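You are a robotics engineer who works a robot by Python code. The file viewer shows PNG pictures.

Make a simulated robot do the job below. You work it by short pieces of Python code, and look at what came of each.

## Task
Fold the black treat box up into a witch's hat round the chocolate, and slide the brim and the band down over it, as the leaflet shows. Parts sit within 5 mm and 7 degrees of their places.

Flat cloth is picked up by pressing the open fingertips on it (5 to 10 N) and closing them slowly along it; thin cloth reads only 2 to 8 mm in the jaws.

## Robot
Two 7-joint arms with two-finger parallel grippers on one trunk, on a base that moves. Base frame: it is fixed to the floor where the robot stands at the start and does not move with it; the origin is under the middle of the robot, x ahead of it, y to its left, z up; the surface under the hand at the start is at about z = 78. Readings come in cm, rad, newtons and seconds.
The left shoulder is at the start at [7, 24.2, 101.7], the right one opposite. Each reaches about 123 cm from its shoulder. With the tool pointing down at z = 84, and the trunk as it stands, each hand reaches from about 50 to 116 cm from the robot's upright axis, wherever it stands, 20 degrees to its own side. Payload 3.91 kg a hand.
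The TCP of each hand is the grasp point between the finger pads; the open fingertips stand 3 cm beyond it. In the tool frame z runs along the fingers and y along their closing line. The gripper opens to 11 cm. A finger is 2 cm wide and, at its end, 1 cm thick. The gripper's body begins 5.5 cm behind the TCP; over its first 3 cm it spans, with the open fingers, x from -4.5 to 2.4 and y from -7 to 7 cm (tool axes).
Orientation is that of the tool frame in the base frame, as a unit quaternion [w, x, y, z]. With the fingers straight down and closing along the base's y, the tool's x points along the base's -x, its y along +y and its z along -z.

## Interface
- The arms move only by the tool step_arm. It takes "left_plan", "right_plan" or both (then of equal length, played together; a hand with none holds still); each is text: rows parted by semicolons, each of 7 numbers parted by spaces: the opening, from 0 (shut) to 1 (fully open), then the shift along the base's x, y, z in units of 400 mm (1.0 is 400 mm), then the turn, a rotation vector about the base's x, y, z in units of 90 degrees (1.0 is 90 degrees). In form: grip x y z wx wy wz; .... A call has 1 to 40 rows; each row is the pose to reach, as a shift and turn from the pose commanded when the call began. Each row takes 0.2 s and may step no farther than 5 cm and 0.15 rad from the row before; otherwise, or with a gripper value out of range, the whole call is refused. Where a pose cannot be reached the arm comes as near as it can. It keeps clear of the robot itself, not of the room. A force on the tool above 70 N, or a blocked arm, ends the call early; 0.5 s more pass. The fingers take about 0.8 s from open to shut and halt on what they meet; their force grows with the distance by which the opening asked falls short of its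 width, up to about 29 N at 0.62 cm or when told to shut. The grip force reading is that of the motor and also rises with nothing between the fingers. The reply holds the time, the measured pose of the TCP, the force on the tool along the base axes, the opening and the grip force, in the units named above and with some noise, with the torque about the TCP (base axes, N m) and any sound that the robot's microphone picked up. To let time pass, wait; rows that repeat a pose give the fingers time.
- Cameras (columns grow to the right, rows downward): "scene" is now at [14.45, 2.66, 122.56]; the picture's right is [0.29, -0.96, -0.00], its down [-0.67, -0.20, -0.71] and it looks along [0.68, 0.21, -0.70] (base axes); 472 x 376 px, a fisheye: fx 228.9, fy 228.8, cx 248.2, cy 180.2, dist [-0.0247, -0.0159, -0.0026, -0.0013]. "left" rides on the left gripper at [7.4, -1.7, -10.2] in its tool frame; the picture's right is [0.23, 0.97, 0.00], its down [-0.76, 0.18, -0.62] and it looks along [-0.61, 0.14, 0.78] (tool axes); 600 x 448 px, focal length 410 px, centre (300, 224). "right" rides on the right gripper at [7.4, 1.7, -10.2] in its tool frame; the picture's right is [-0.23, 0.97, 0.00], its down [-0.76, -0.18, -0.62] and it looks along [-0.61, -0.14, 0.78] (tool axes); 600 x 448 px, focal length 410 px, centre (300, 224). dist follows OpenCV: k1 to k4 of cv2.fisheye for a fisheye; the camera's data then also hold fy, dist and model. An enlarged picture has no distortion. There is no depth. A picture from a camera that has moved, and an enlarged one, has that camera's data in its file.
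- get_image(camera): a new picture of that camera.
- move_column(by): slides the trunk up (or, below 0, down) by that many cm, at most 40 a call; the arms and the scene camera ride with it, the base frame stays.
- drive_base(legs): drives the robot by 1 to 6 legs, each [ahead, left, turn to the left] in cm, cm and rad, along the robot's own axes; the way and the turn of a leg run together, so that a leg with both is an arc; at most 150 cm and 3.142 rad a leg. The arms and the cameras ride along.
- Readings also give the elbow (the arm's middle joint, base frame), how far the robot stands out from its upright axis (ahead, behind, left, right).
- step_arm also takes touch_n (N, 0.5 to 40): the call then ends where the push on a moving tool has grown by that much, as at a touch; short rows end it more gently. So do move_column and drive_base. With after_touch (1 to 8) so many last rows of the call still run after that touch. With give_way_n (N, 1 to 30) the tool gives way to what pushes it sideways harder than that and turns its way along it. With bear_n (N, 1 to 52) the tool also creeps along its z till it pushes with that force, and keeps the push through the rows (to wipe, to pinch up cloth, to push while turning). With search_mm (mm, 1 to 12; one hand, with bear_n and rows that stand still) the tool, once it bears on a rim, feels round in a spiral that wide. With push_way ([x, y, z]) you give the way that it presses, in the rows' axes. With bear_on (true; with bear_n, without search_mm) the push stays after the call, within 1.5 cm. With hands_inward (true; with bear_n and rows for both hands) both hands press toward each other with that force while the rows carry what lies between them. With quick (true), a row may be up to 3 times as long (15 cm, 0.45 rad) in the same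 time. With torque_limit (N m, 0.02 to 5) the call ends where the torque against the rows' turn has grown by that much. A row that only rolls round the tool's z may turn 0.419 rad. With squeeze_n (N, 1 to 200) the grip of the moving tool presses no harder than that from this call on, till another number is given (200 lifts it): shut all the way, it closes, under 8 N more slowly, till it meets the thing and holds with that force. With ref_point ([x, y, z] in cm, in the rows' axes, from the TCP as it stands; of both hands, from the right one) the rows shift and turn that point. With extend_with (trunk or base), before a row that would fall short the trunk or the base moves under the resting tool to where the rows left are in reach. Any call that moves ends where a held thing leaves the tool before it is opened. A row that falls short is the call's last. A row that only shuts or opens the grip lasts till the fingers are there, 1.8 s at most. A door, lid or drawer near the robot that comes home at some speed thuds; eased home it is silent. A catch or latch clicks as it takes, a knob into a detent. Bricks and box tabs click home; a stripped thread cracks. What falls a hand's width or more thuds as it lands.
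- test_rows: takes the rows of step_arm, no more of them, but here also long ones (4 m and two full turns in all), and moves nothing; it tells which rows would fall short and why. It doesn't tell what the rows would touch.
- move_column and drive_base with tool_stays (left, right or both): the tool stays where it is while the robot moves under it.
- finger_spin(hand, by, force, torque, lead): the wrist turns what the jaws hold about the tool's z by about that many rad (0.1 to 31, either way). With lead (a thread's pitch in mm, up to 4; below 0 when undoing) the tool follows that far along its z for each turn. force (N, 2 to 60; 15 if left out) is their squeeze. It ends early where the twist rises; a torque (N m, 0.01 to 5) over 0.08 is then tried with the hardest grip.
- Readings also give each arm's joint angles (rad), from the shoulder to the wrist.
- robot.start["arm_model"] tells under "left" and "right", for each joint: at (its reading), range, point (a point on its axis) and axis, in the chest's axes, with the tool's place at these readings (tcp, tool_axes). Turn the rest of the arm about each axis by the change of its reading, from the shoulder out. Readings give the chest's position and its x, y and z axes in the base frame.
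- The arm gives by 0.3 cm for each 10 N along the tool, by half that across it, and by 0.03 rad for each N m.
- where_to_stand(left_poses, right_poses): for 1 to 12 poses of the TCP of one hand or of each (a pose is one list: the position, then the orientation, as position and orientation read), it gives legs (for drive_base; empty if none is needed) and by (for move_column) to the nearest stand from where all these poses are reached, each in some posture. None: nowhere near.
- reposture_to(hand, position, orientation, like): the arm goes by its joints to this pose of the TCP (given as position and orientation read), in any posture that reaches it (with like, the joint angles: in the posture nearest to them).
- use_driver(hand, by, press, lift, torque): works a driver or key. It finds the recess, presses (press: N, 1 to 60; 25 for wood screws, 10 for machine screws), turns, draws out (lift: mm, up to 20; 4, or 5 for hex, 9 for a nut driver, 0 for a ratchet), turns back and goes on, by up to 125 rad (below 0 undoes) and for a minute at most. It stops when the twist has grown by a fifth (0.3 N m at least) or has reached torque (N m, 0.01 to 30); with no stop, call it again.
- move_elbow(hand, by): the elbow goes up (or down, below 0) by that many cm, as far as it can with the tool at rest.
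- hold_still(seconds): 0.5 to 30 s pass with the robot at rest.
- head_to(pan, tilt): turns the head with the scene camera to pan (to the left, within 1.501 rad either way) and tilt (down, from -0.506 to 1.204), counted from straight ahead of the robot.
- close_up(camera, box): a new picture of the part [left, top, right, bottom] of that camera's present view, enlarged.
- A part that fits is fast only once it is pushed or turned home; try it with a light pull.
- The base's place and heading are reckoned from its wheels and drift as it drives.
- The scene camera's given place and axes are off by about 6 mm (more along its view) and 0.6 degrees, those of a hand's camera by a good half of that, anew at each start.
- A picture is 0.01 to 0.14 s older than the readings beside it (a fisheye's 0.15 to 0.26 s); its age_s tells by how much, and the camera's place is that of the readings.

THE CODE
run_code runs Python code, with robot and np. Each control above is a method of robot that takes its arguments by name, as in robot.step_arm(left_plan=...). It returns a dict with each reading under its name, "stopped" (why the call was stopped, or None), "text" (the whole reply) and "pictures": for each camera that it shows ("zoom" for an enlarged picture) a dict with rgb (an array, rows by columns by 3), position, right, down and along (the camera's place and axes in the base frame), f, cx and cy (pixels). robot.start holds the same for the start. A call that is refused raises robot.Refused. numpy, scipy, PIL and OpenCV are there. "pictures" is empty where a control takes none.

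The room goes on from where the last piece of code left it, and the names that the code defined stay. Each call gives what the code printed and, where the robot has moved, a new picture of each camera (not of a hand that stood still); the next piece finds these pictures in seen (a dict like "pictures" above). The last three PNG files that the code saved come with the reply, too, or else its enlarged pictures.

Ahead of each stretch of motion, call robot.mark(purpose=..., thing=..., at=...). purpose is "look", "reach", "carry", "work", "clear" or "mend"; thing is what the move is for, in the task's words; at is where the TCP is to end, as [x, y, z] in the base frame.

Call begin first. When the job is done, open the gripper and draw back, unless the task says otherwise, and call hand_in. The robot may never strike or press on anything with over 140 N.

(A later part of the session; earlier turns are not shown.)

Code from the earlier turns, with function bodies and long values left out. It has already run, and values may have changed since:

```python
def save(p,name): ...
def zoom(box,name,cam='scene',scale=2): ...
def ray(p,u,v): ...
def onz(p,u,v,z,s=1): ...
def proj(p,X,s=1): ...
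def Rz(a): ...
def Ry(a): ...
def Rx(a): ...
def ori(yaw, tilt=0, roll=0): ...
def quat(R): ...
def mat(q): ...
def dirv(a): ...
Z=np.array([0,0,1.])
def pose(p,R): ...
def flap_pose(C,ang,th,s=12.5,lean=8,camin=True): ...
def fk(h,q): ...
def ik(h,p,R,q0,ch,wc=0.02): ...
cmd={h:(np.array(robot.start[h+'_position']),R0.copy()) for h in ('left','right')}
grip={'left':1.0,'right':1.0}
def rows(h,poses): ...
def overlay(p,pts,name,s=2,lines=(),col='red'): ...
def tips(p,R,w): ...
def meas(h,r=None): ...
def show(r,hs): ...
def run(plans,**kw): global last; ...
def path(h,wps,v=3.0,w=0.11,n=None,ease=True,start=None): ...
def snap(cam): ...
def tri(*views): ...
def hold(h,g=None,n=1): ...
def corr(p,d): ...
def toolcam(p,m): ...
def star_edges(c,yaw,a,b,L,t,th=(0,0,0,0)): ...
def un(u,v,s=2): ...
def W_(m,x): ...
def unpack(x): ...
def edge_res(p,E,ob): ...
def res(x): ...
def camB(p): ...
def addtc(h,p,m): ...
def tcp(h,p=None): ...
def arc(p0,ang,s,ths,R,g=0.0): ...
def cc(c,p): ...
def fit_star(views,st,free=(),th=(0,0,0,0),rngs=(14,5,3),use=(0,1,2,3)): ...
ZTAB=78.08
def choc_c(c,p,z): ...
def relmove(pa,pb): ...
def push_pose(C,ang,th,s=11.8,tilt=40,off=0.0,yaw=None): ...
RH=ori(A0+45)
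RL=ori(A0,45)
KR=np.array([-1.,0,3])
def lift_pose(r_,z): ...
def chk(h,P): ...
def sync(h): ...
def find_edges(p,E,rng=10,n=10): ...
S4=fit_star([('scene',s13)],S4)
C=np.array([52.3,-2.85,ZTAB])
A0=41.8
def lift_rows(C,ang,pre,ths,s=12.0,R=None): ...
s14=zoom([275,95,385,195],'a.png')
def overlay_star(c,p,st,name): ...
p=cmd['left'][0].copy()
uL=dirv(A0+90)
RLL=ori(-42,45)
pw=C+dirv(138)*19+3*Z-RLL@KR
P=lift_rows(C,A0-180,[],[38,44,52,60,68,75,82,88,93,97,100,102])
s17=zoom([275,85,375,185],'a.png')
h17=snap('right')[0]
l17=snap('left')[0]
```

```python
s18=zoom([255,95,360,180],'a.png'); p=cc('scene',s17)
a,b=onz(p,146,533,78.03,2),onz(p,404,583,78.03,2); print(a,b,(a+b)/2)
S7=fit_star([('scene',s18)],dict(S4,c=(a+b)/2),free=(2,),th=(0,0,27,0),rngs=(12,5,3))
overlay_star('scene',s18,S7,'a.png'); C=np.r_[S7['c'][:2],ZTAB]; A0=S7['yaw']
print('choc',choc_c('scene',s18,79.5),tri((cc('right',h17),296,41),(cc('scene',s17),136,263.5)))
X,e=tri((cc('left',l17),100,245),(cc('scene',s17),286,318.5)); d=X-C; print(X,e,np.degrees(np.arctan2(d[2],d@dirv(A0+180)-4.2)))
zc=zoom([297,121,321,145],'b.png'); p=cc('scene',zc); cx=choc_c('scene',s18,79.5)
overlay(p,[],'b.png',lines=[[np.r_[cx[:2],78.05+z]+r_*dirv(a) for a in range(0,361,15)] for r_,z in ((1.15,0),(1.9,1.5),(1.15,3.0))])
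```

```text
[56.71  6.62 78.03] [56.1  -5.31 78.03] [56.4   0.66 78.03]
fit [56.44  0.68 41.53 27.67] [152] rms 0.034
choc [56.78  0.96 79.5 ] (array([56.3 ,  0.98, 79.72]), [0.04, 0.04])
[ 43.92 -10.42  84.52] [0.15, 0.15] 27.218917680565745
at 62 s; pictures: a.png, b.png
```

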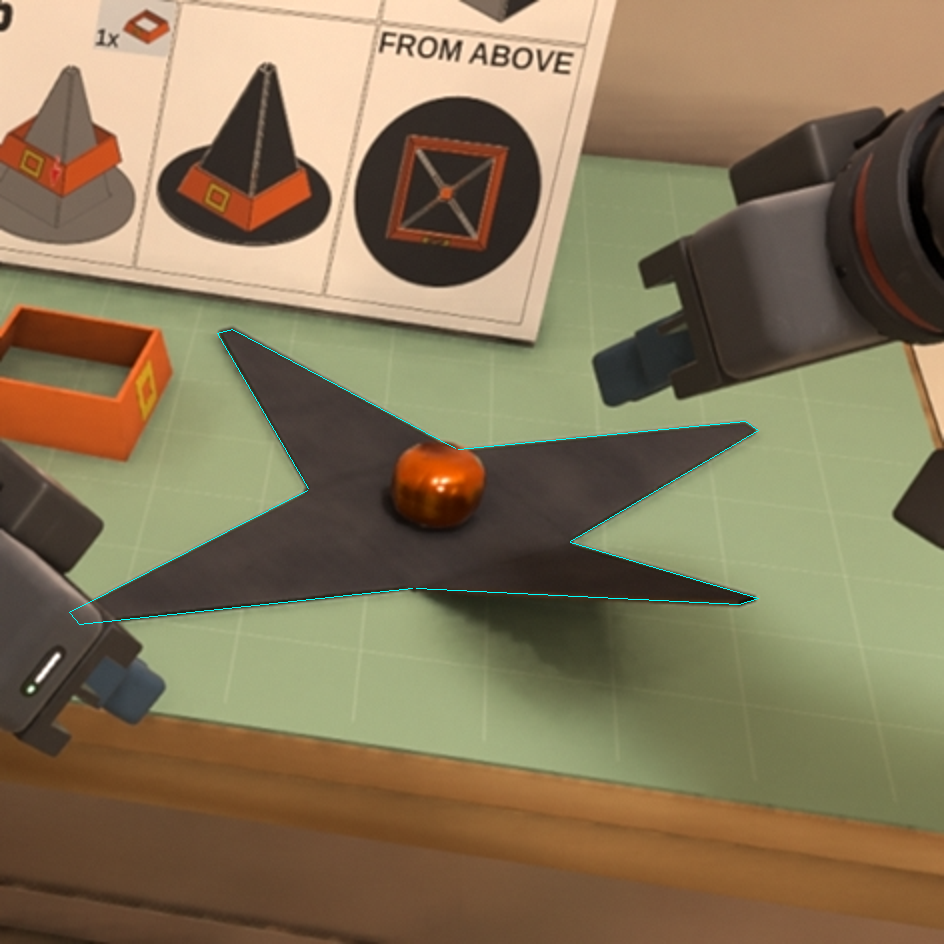

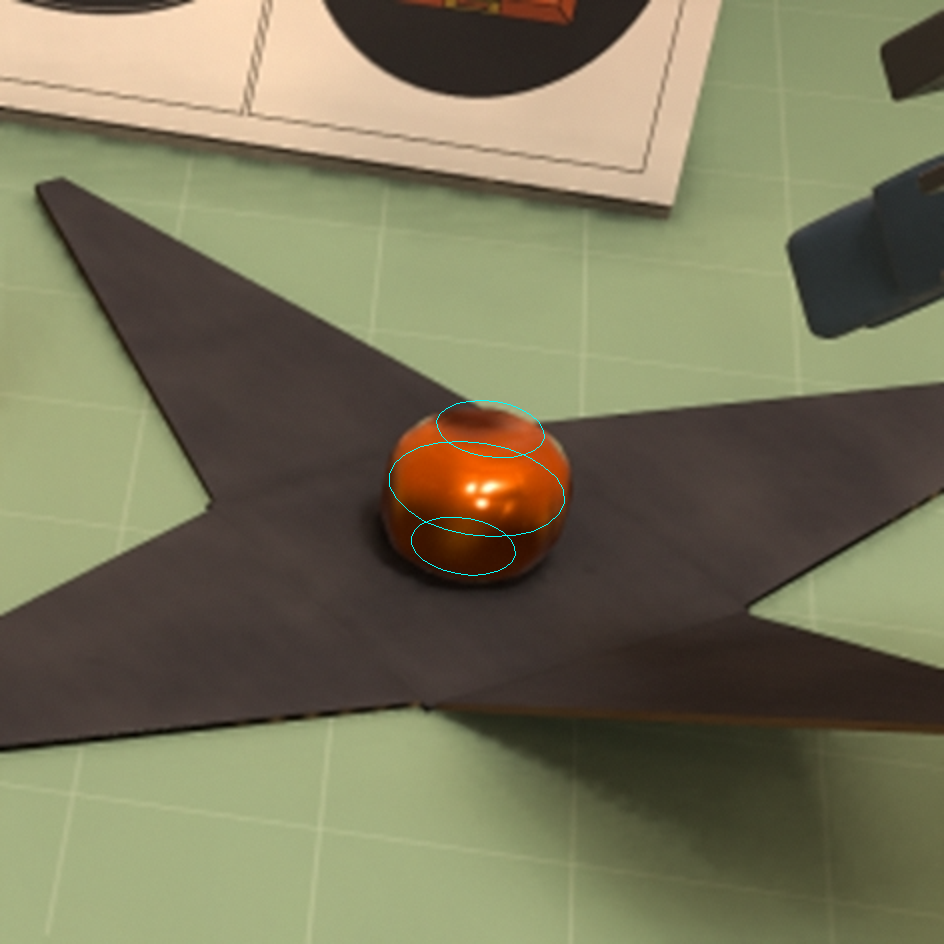

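```python
sync('right'); KL=np.array([1.,0,3])
ph=C+dirv(A0+90)*10.0+0.13*Z-RLL@KL
PR=lift_rows(C,A0-180,[(9.4,11.6),(11.3,11.3),(13.7,10.7),(16.0,9.7),(17.8,8.2),(18.4,6.4),(18.0,4.9),(16.9,4.1),(15.9,3.9),(15.4,3.9)],[])
PL=path('left',[(0,ph+0.6*Z,RLL)],n=len(PR))
print(chk('right',PR),chk('left',PL))
robot.mark(purpose='mend',thing='first flap of the treat box',at=list(PR[-1][1]))
r=run({'left':PL,'right':PR}); sync('left'); sync('right')
def press(h,n=5,deep=1.0):
    p=cmd[h][0].copy(); R=cmd[h][1]
    r=run({h:[(grip[h],p-d*Z,R) for d in np.arange(0.2,deep+.01,0.2)]},touch_n=3)
    if not r['stopped']: raise RuntimeError('no touch')
    r=run({h:hold(h,n=2)},bear_n=n,bear_on=True,push_way=[0,0,-1]); return r
robot.mark(purpose='work',thing='treat box, held down',at=list(ph))
press('left')
s19=zoom([255,95,375,185],'a.png')
```

```text
right tcp [48.92 -5.91 91.08] was [48.92 -5.87 91.23] dR [ 0.22 -0.03 -0.2 ]
(np.float64(2.51), 0.0) (np.float64(1.59), 0.0)
left t 64.7 p [48.91  9.04 81.63] dp [ 0.16 -0.07 -0.01] dR [-0.07  0.08 -0.01] F [-0.5, 0.2, -0.2] T [-0.02, 0.0, 0.01] w 0.0 gf 0.1 stop None
right t 64.7 p [ 42.9  -11.63  83.47] dp [ 0.1  -0.21  0.08] dR [ 0.24 -0.04 -0.43] F [0.7, 0.5, -0.1] T [-0.02, -0.04, 0.0] w 0.0 gf 5.6 stop None
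["left joints allow a turn about the tool's z of: [4.538, -3.491]", "right joints allow a turn about the tool's z of: [6.283, -1.396]"]
left tcp [48.87  9.   81.59] was [48.75  9.11 81.64] dR [0.06 0.1  0.12]
right tcp [ 42.83 -11.57  83.46] was [ 42.8  -11.42  83.39] dR [ 0.27  0.08 -0.23]
left t 66.4 p [48.86  8.89 80.99] dp [0. 0. 0.] dR [-0.07  0.08 -0.01] F [0.0, 0.1, 1.2] T [-0.04, -0.05, 0.01] w 0.0 gf 0.0 stop stopped in row 5 (left hand): the force on the tool changed by as much as was asked; the commanded pose now lies on the row's line, as far along as the tool got
["left joints allow a turn about the tool's z of: [4.538, -3.491]", "stopped in row 5 (left hand): the force on the tool changed by as much as was asked; the commanded pose now lies on the row's line, as far along as the tool got"]
left t 67.0 p [48.83  8.92 80.98] dp [-0.03  0.03 -0.01] dR [-0.01  0.06  0.13] F [0.9, -1.3, 3.1] T [-0.06, -0.04, 0.04] w 0.0 gf 0.1 stop None
["left joints allow a turn about the tool's z of: [4.538, -3.491]"]
at 67 s; pictures: scene, right, left, a.png
```

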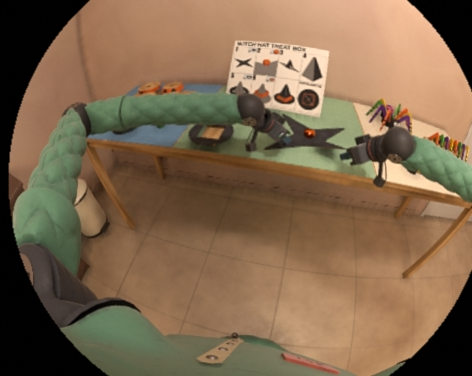

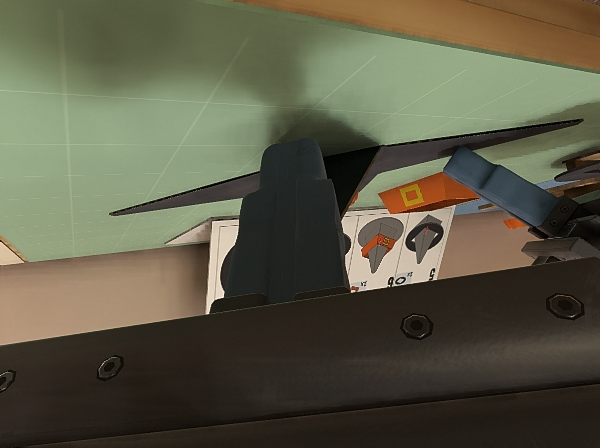

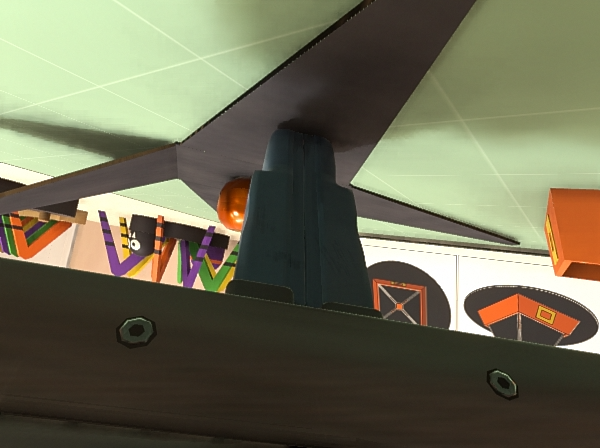

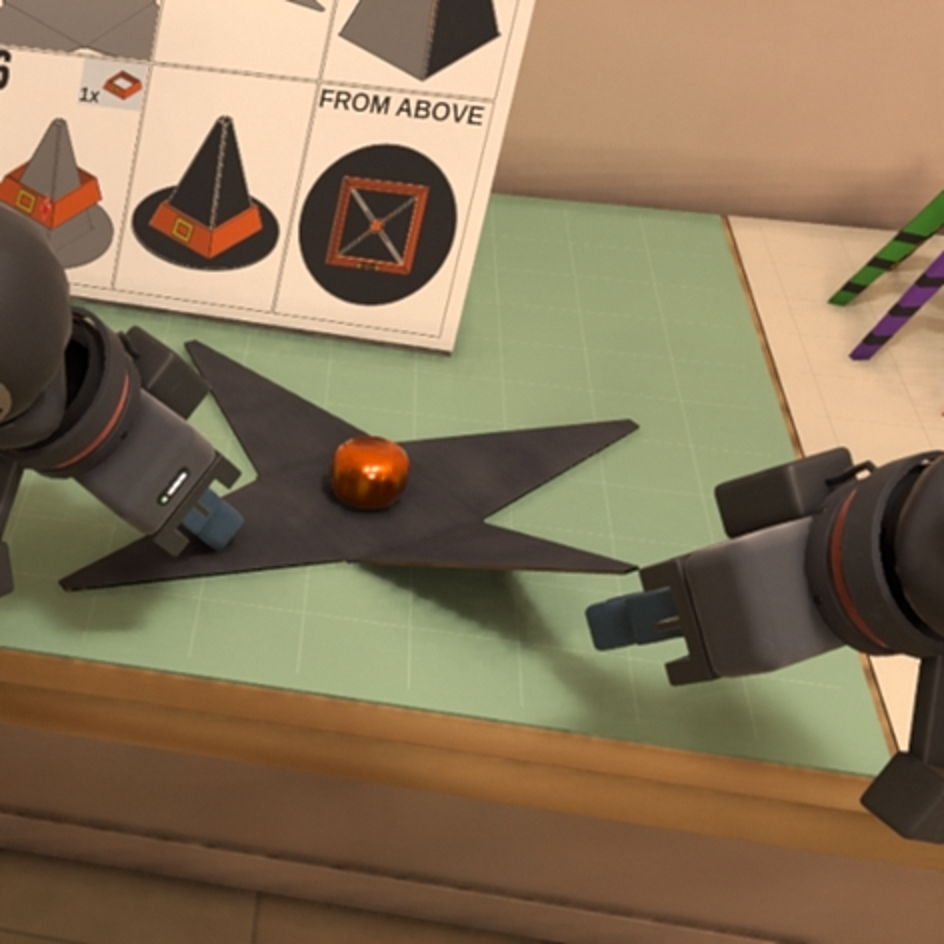

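```python
def fold_rows(C,ang,ths,R,pre=()):
    u=dirv(ang); q=list(pre)
    for t in ths:
        s=np.interp(t,[20,50,95],[11.9,11.0,9.0]); q.append((4.2+s*np.cos(np.radians(t)),s*np.sin(np.radians(t))))
    return [(0,C+u*a+Z*b-R@KR,R) for a,b in q]
l19=snap('left')[0]; print('choc',tri((cc('left',l19),246,204),(cc('scene',s19),185,236)))
P=fold_rows(C,A0+180,[23,30,39,49,59,69,79,88,96,103,108,111],RL)
robot.mark(purpose='work',thing='first flap of the treat box',at=list(fold_rows(C,A0+180,[127],RL)[0][1]))
r=run({'right':P})
s20=zoom([265,85,365,175],'a.png'); overlay_star('scene',s20,dict(S7,th=(0,0,111,0)),'a.png'); overlay(snap('left')[0],[],'b.png')
```

```text
choc (array([55.99,  0.82, 79.61]), [0.24, 0.24])
right t 69.7 p [53.53 -1.84 87.89] dp [-0.07  0.02 -0.01] dR [ 0.26  0.08 -0.27] F [-0.3, -0.4, -0.1] T [0.01, -0.01, 0.03] w 0.0 gf 6.1 stop None
["right joints allow a turn about the tool's z of: [6.283, -1.396]"]
at 70 s; pictures: scene, right, a.png, b.png
```

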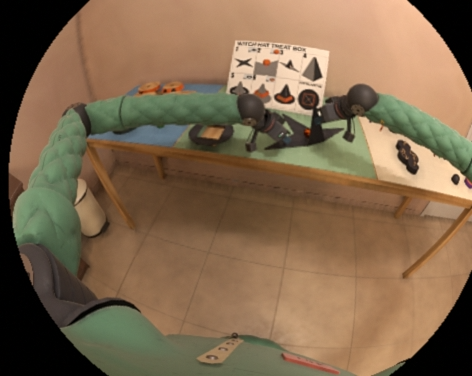

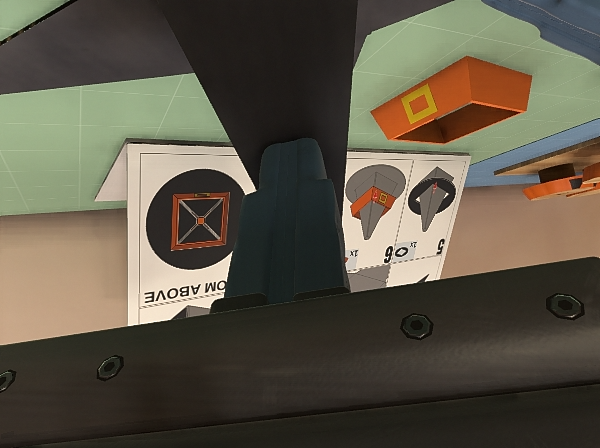

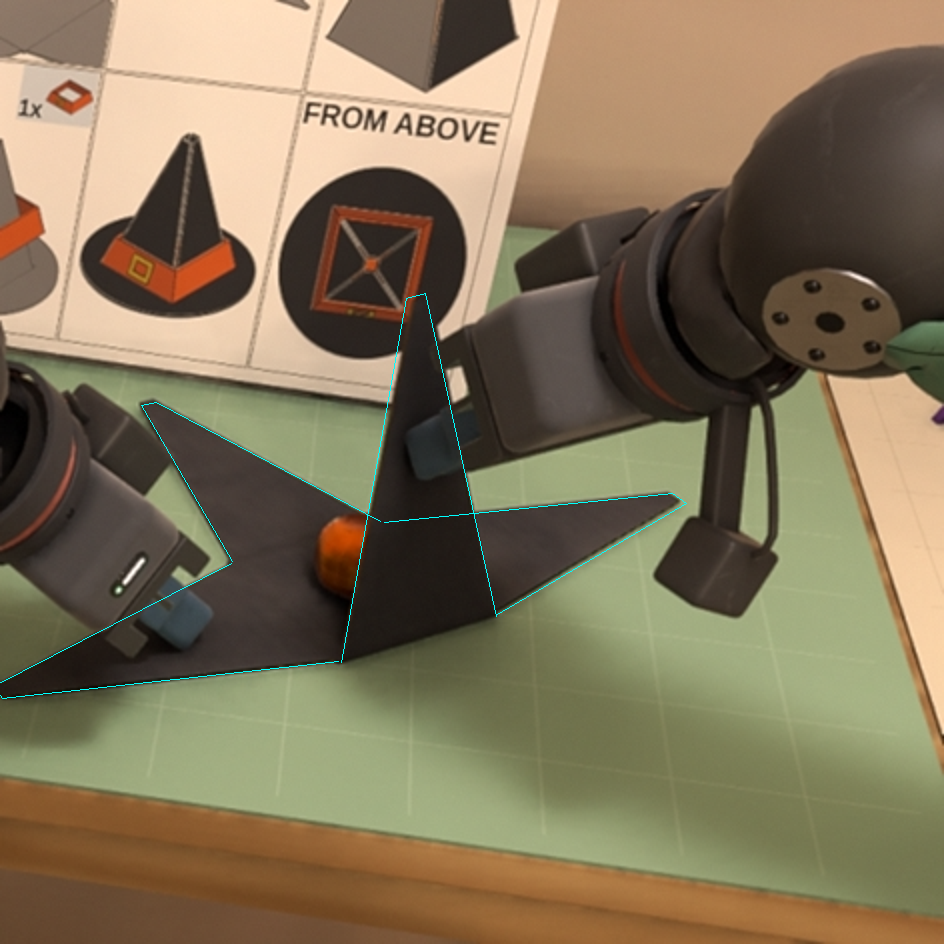

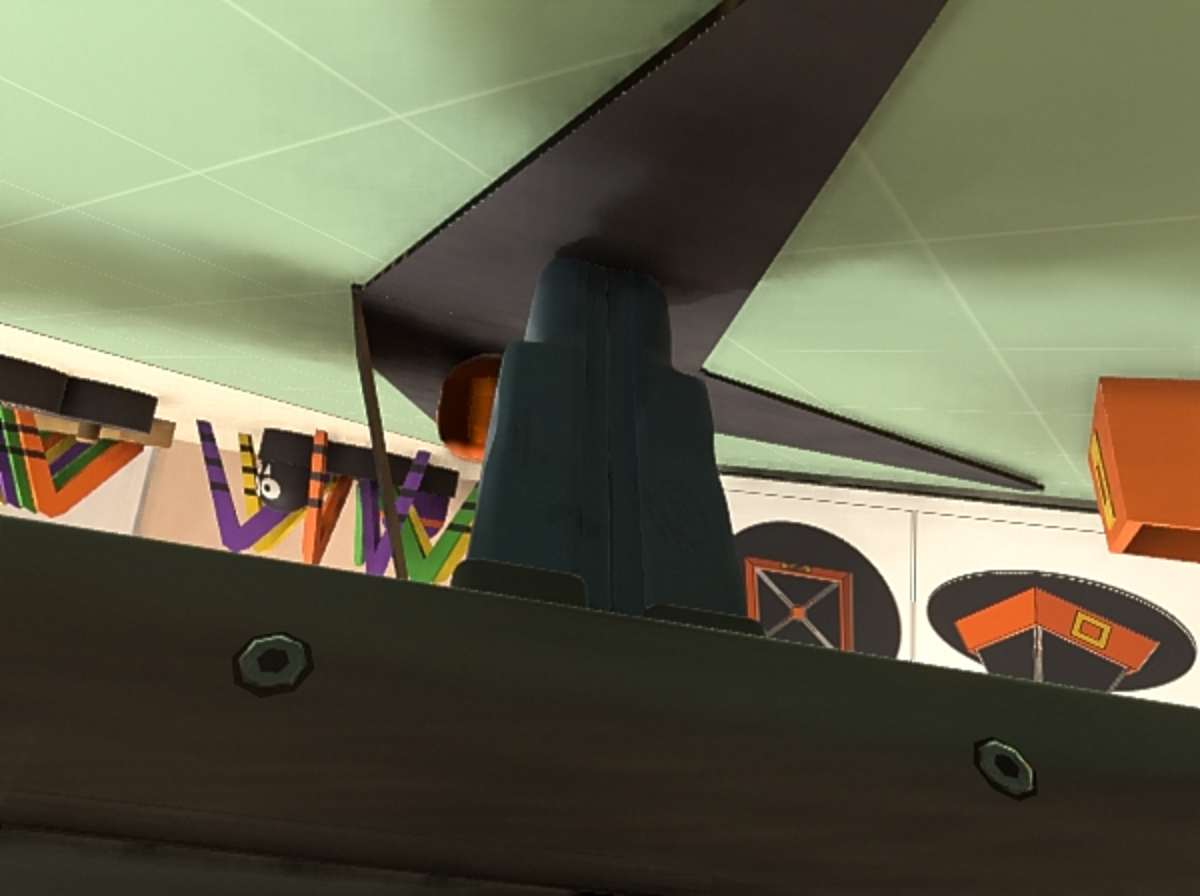

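```python
r=run({'right':fold_rows(C,A0+180,[114,118,122,125,127,128],RL)},touch_n=2.5)
s21=zoom([265,85,365,175],'a.png'); overlay_star('scene',s21,dict(S7,th=(0,0,128,0)),'a.png'); l21=zoom([120,110,360,290],'b.png',cam='left')
```

```text
right t 71.4 p [55.3  -0.1  86.55] dp [-0.03  0.22 -0.04] dR [ 0.31 -0.06 -0.25] F [-0.5, -0.1, -0.3] T [-0.02, 0.01, 0.0] w 0.0 gf 6.1 stop None
["right joints allow a turn about the tool's z of: [6.283, -1.396]"]
at 71 s; pictures: scene, right, a.png, b.png
```

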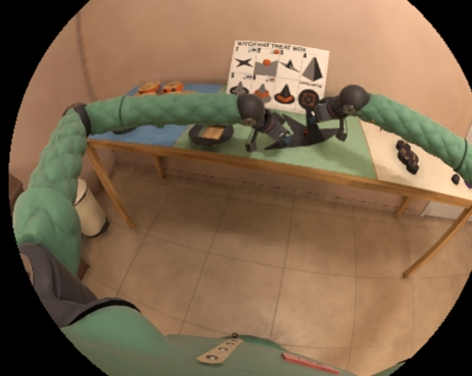

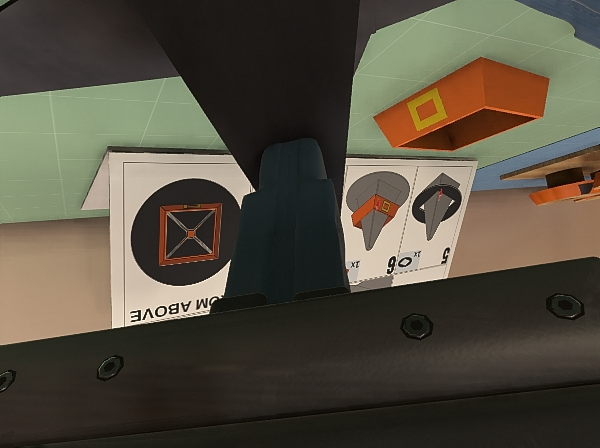

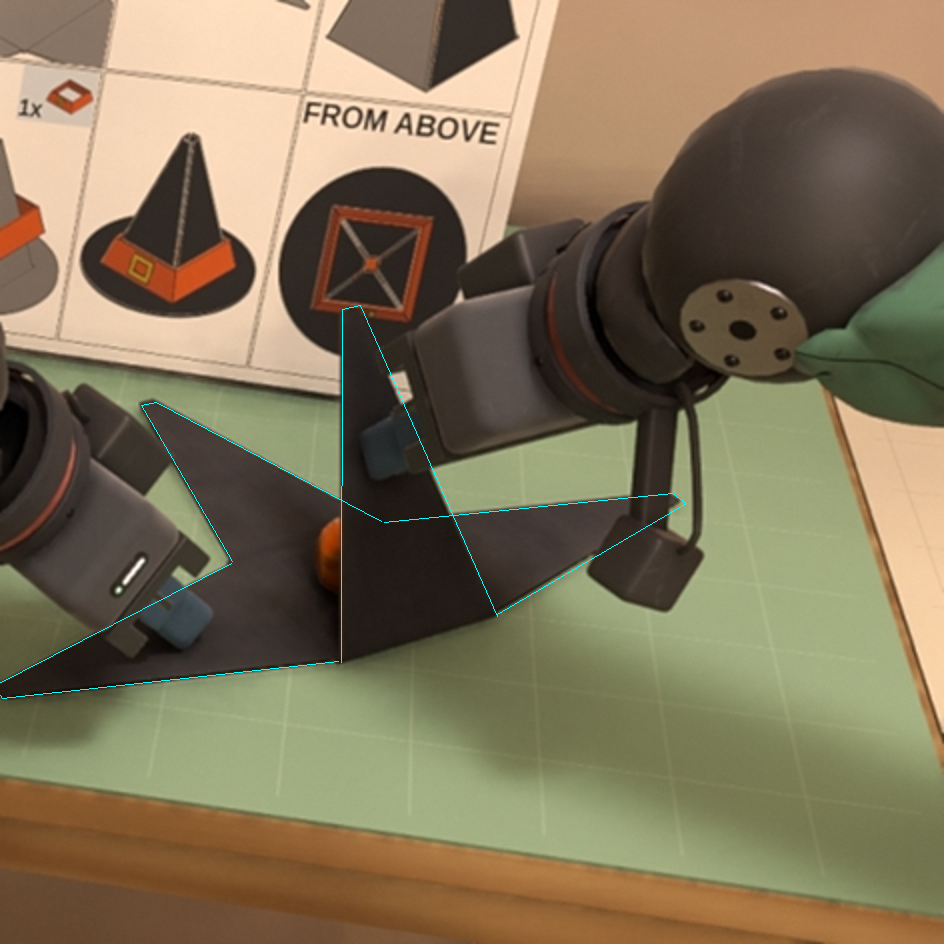

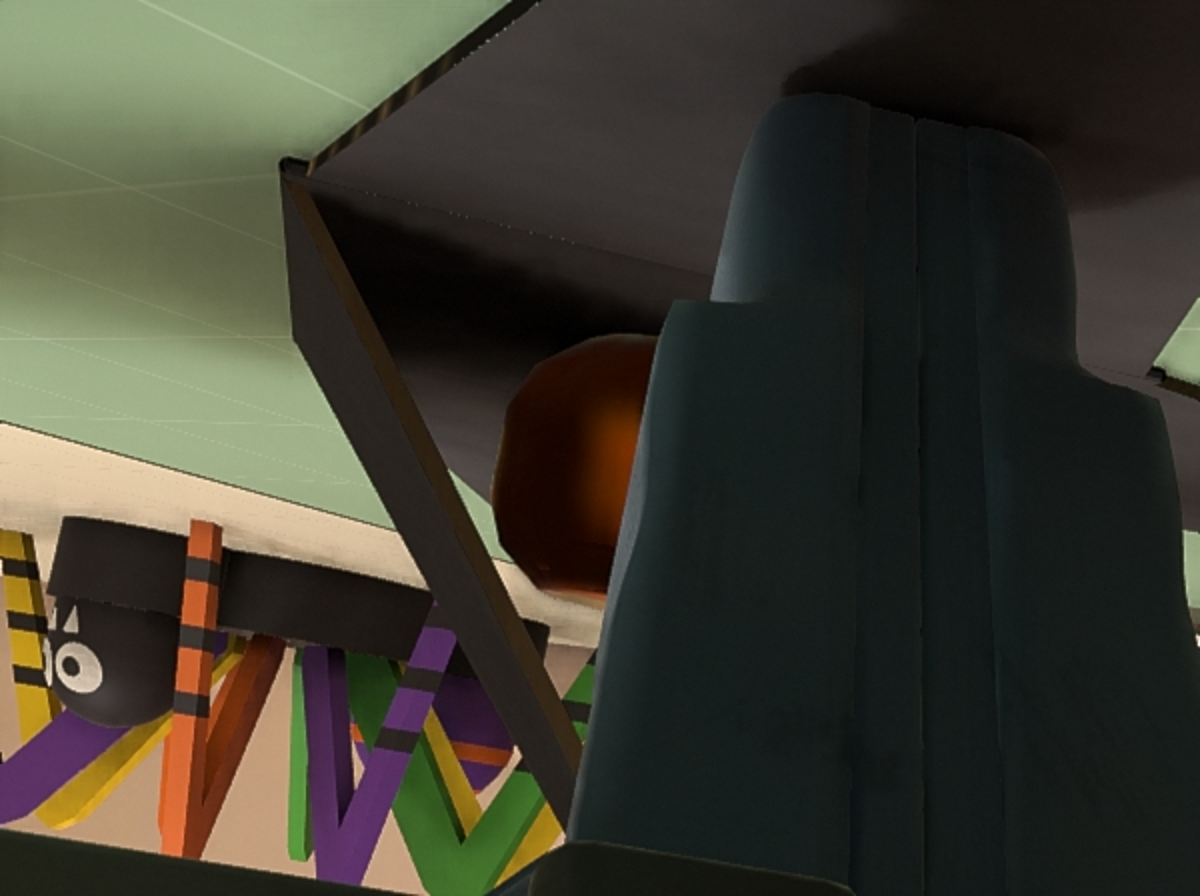

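```python
P=fold_rows(C,A0+180,[125,119,111,103,95,88,82,78],RL)
robot.mark(purpose='clear',thing='first flap of the treat box',at=list(P[-1][1]))
r=run({'right':P})
def fan(c,p,st,k,ths,name):
    E=star_edges(**st); pts=[]
    for t in ths:
        th=list(st['th']); th[k]=t; A,B=star_edges(**dict(st,th=th))[3*k+1]; pts.append((A+B)/2)
    overlay(cc(c,p),pts,name)
    return [(t,proj(cc(c,p),X,2).round()) for t,X in zip(ths,pts)]
s22=zoom([265,85,365,175],'a.png'); print(fan('scene',s22,S7,2,range(75,115,5),'a.png')); l22=zoom([60,110,300,290],'b.png',cam='left')
```

```text
right t 73.6 p [49.5  -5.33 88.94] dp [-0.17  0.01 -0.1 ] dR [ 0.29 -0.01 -0.29] F [-0.7, -0.3, 0.2] T [-0.02, -0.01, 0.0] w 0.0 gf 6.4 stop None
["right joints allow a turn about the tool's z of: [6.283, -1.222]"]
[(75, array([566., 383.])), (80, array([546., 362.])), (85, array([525., 343.])), (90, array([504., 328.])), (95, array([483., 315.])), (100, array([461., 306.])), (105, array([440., 300.])), (110, array([419., 297.]))]
at 74 s; pictures: scene, right, a.png, b.png
```

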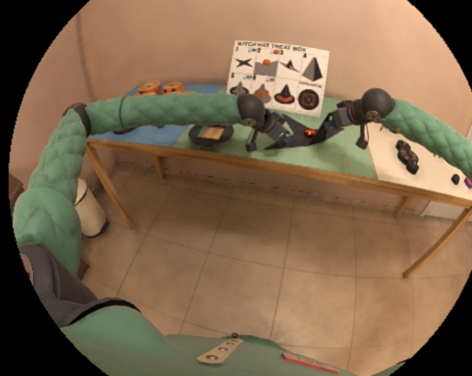

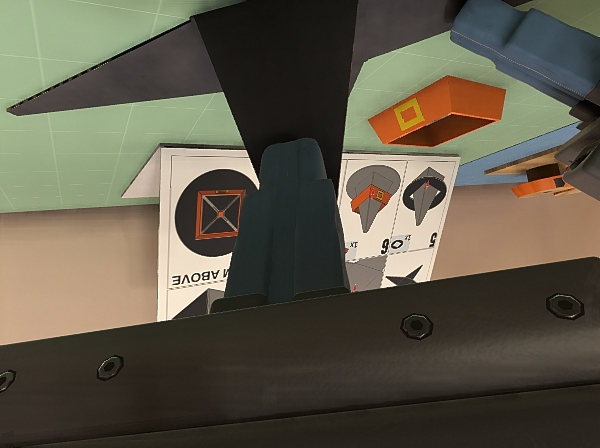

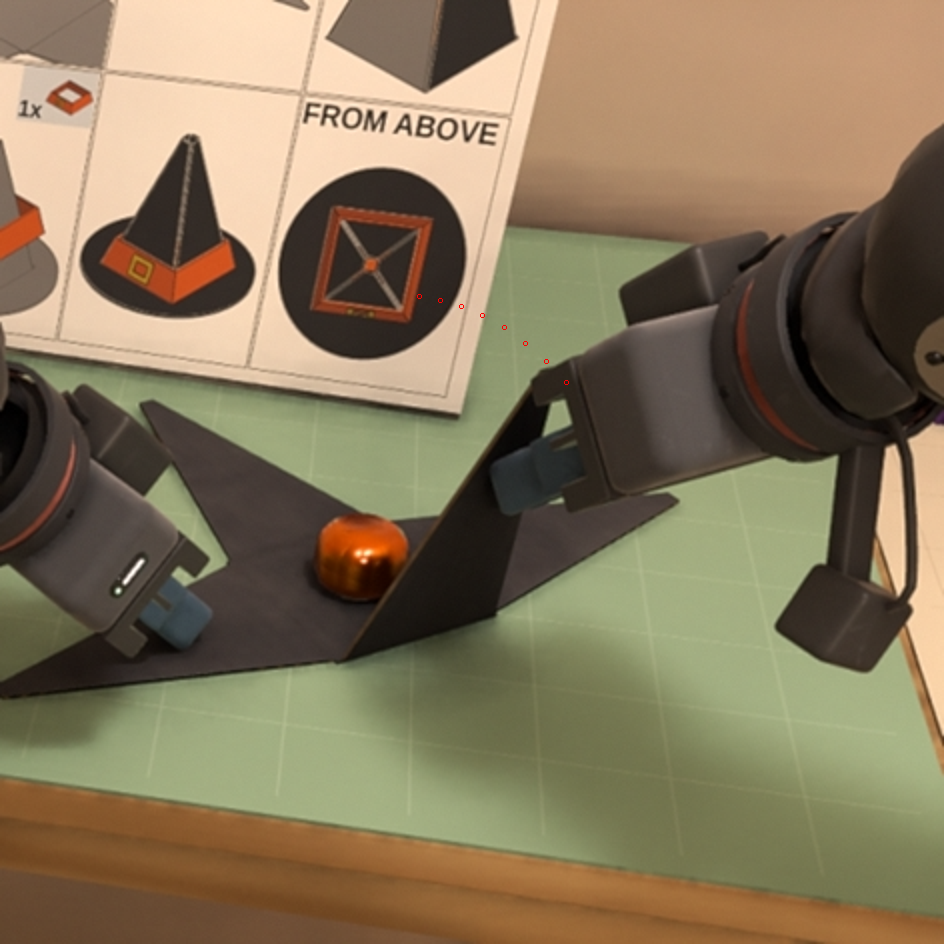

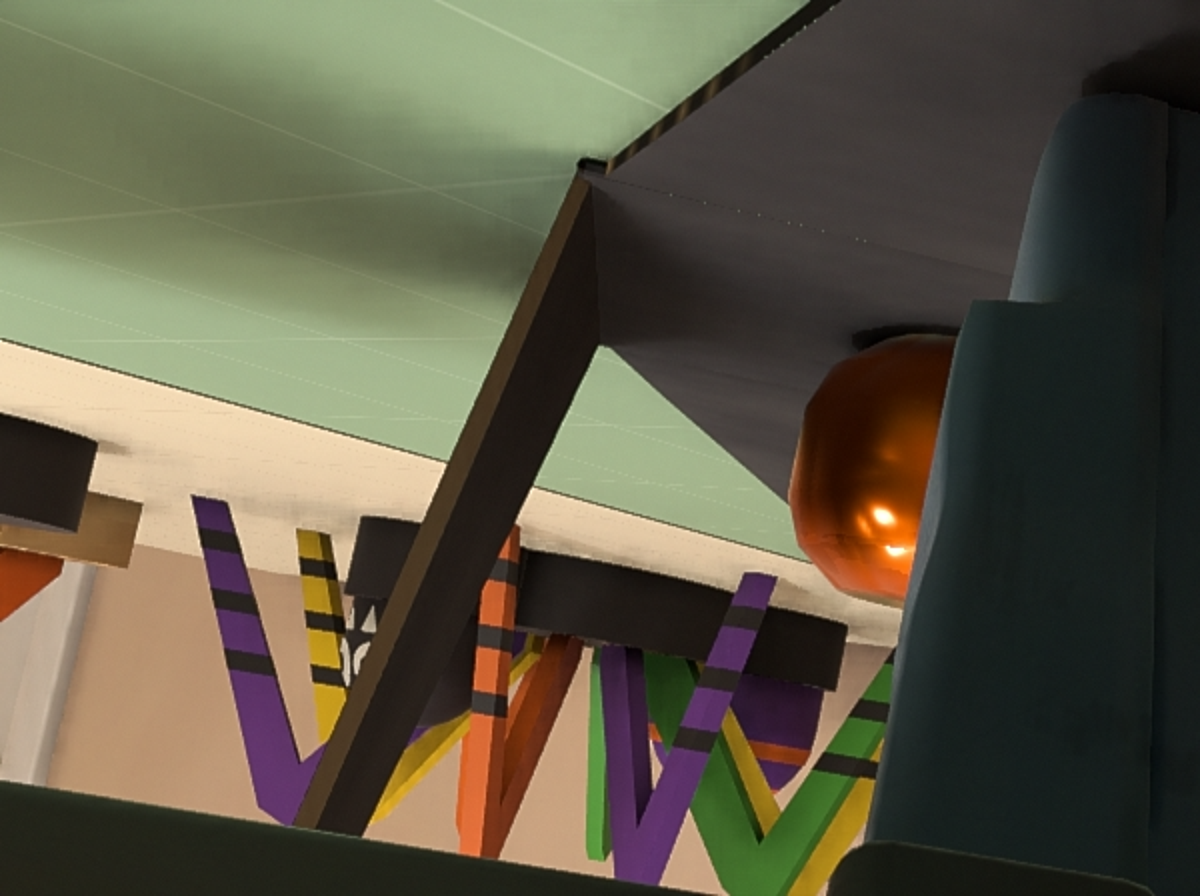

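```python
P=fold_rows(C,A0+180,[74,67,60,53,47,43],RL)
r=run({'right':P})
s23=zoom([265,85,365,175],'a.png'); print(fan('scene',s23,S7,2,range(40,85,5),'a.png')); l23=zoom([0,110,240,290],'b.png',cam='left')
```

```text
right t 75.4 p [45.02 -9.46 87.13] dp [-0.03 -0.03 -0.01] dR [ 0.29 -0.01 -0.29] F [0.6, 1.0, 0.3] T [0.0, 0.03, 0.0] w 0.0 gf 5.5 stop None
["right joints allow a turn about the tool's z of: [6.283, -1.222]"]
[(40, array([665., 590.])), (45, array([656., 556.])), (50, array([646., 523.])), (55, array([633., 491.])), (60, array([618., 461.])), (65, array([602., 432.])), (70, array([584., 406.])), (75, array([565., 382.])), (80, array([545., 361.]))]
at 75 s; pictures: scene, right, a.png, b.png
```

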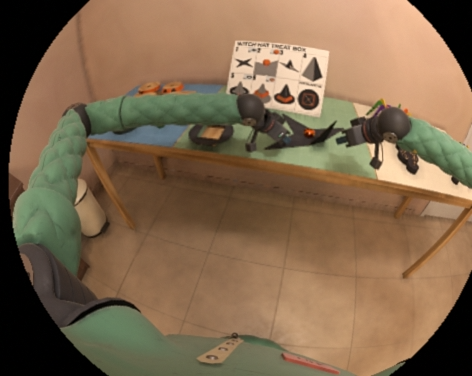

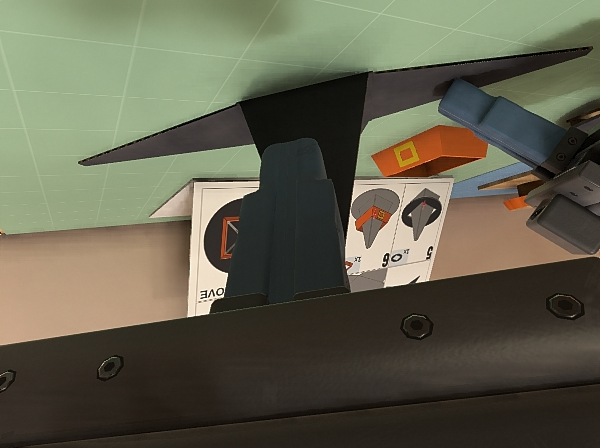

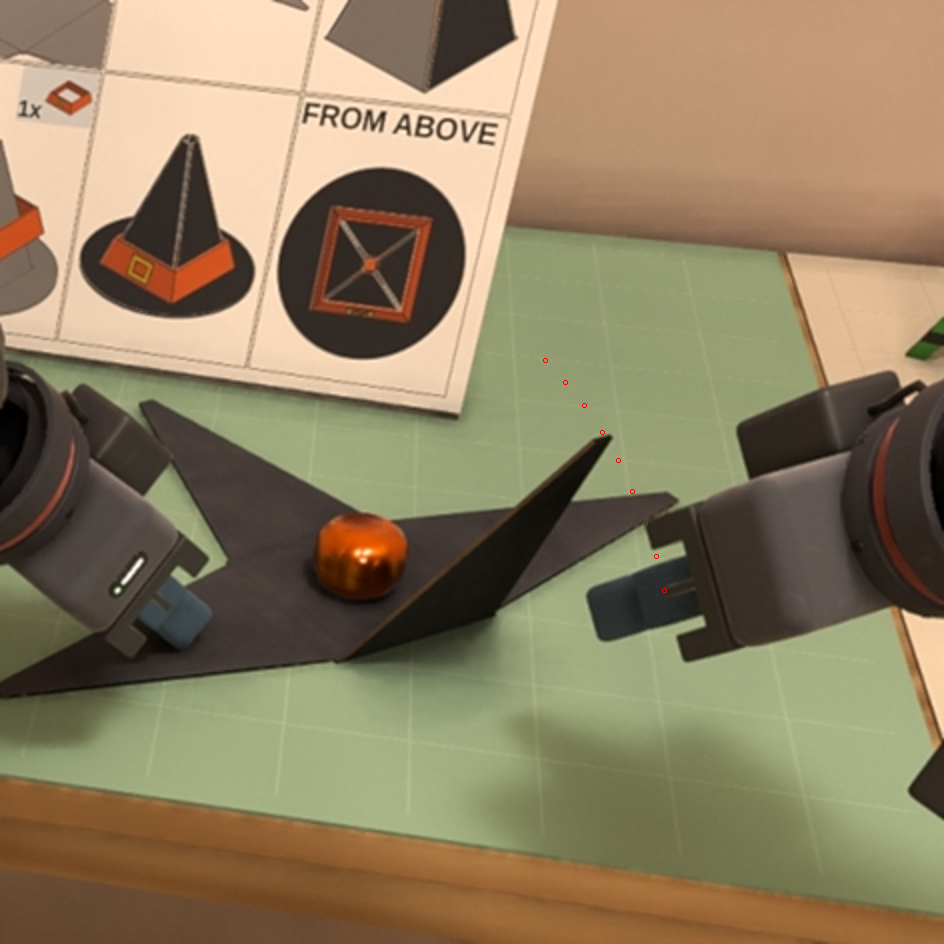

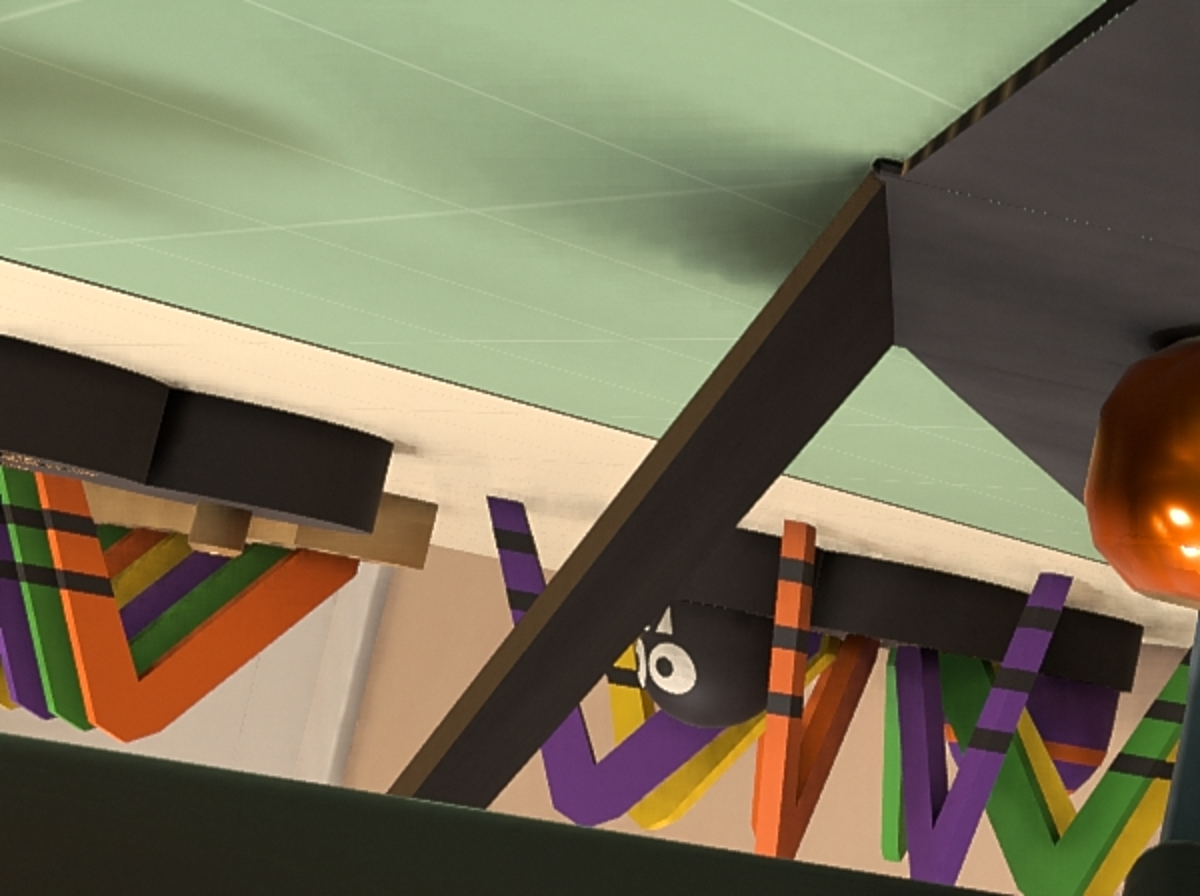

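```python
print(fan('scene',s19,S7,2,(22,25,27.5,30),'c.png'),'tip seen at (633,571)')
sync('right')
P=fold_rows(C,A0+180,[48,57,68,80,92,103,113,121,126,129,130],RL)
robot.mark(purpose='work',thing='first flap of the treat box',at=list(P[-1][1]))
r=run({'right':P})
r=robot.hold_still(seconds=15); last=r; show(r,['left','right'])
l24=zoom([120,110,360,290],'b.png',cam='left')
r=run({'right':fold_rows(C,A0+180,[127,121,113,104,95,87,80,75,72],RL)})
s24=zoom([265,85,365,175],'a.png'); print(fan('scene',s24,S7,2,range(70,125,5),'a.png')); l25=zoom([60,110,300,290],'c.png',cam='left')
```

```text
[(22, array([634., 602.])), (25, array([634., 586.])), (27.5, array([633., 572.])), (30, array([633., 558.]))] tip seen at (633,571)
right tcp [45.03 -9.35 87.17] was [45.05 -9.43 87.14] dR [ 0.28  0.01 -0.18]
right t 78.0 p [55.53 -0.12 86.38] dp [ 0.02  0.04 -0.01] dR [ 0.31 -0.06 -0.25] F [-0.5, 0.3, 0.2] T [-0.03, 0.03, 0.0] w 0.0 gf 5.6 stop None
["right joints allow a turn about the tool's z of: [6.283, -1.396]"]
left t 93.0 p [48.99  9.03 81.02] dp [0.13 0.14 0.03] dR [-0.19  0.01  0.2 ] F [-0.1, 0.0, 3.9] T [-0.07, -0.05, 0.03] w 0.0 gf 0.1 stop None
right t 93.0 p [55.53 -0.11 86.34] dp [ 0.02  0.05 -0.05] dR [ 0.2   0.06 -0.41] F [0.2, -0.1, 0.0] T [0.02, -0.02, -0.01] w 0.0 gf 5.8 stop None
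right t 95.2 p [48.79 -6.06 89.05] dp [-0.08 -0.01  0.02] dR [ 0.41 -0.02 -0.21] F [0.2, 0.2, 0.0] T [0.01, 0.0, -0.01] w 0.0 gf 6.4 stop None
["right joints allow a turn about the tool's z of: [6.283, -1.222]"]
[(70, array([585., 406.])), (75, array([566., 382.])), (80, array([546., 361.])), (85, array([525., 343.])), (90, array([504., 327.])), (95, array([483., 315.])), (100, array([461., 306.])), (105, array([440., 299.])), (110, array([419., 296.])), (115, array([399., 296.])), (120, array([380., 298.]))]
at 95 s; pictures: scene, right, b.png, a.png, c.png
```

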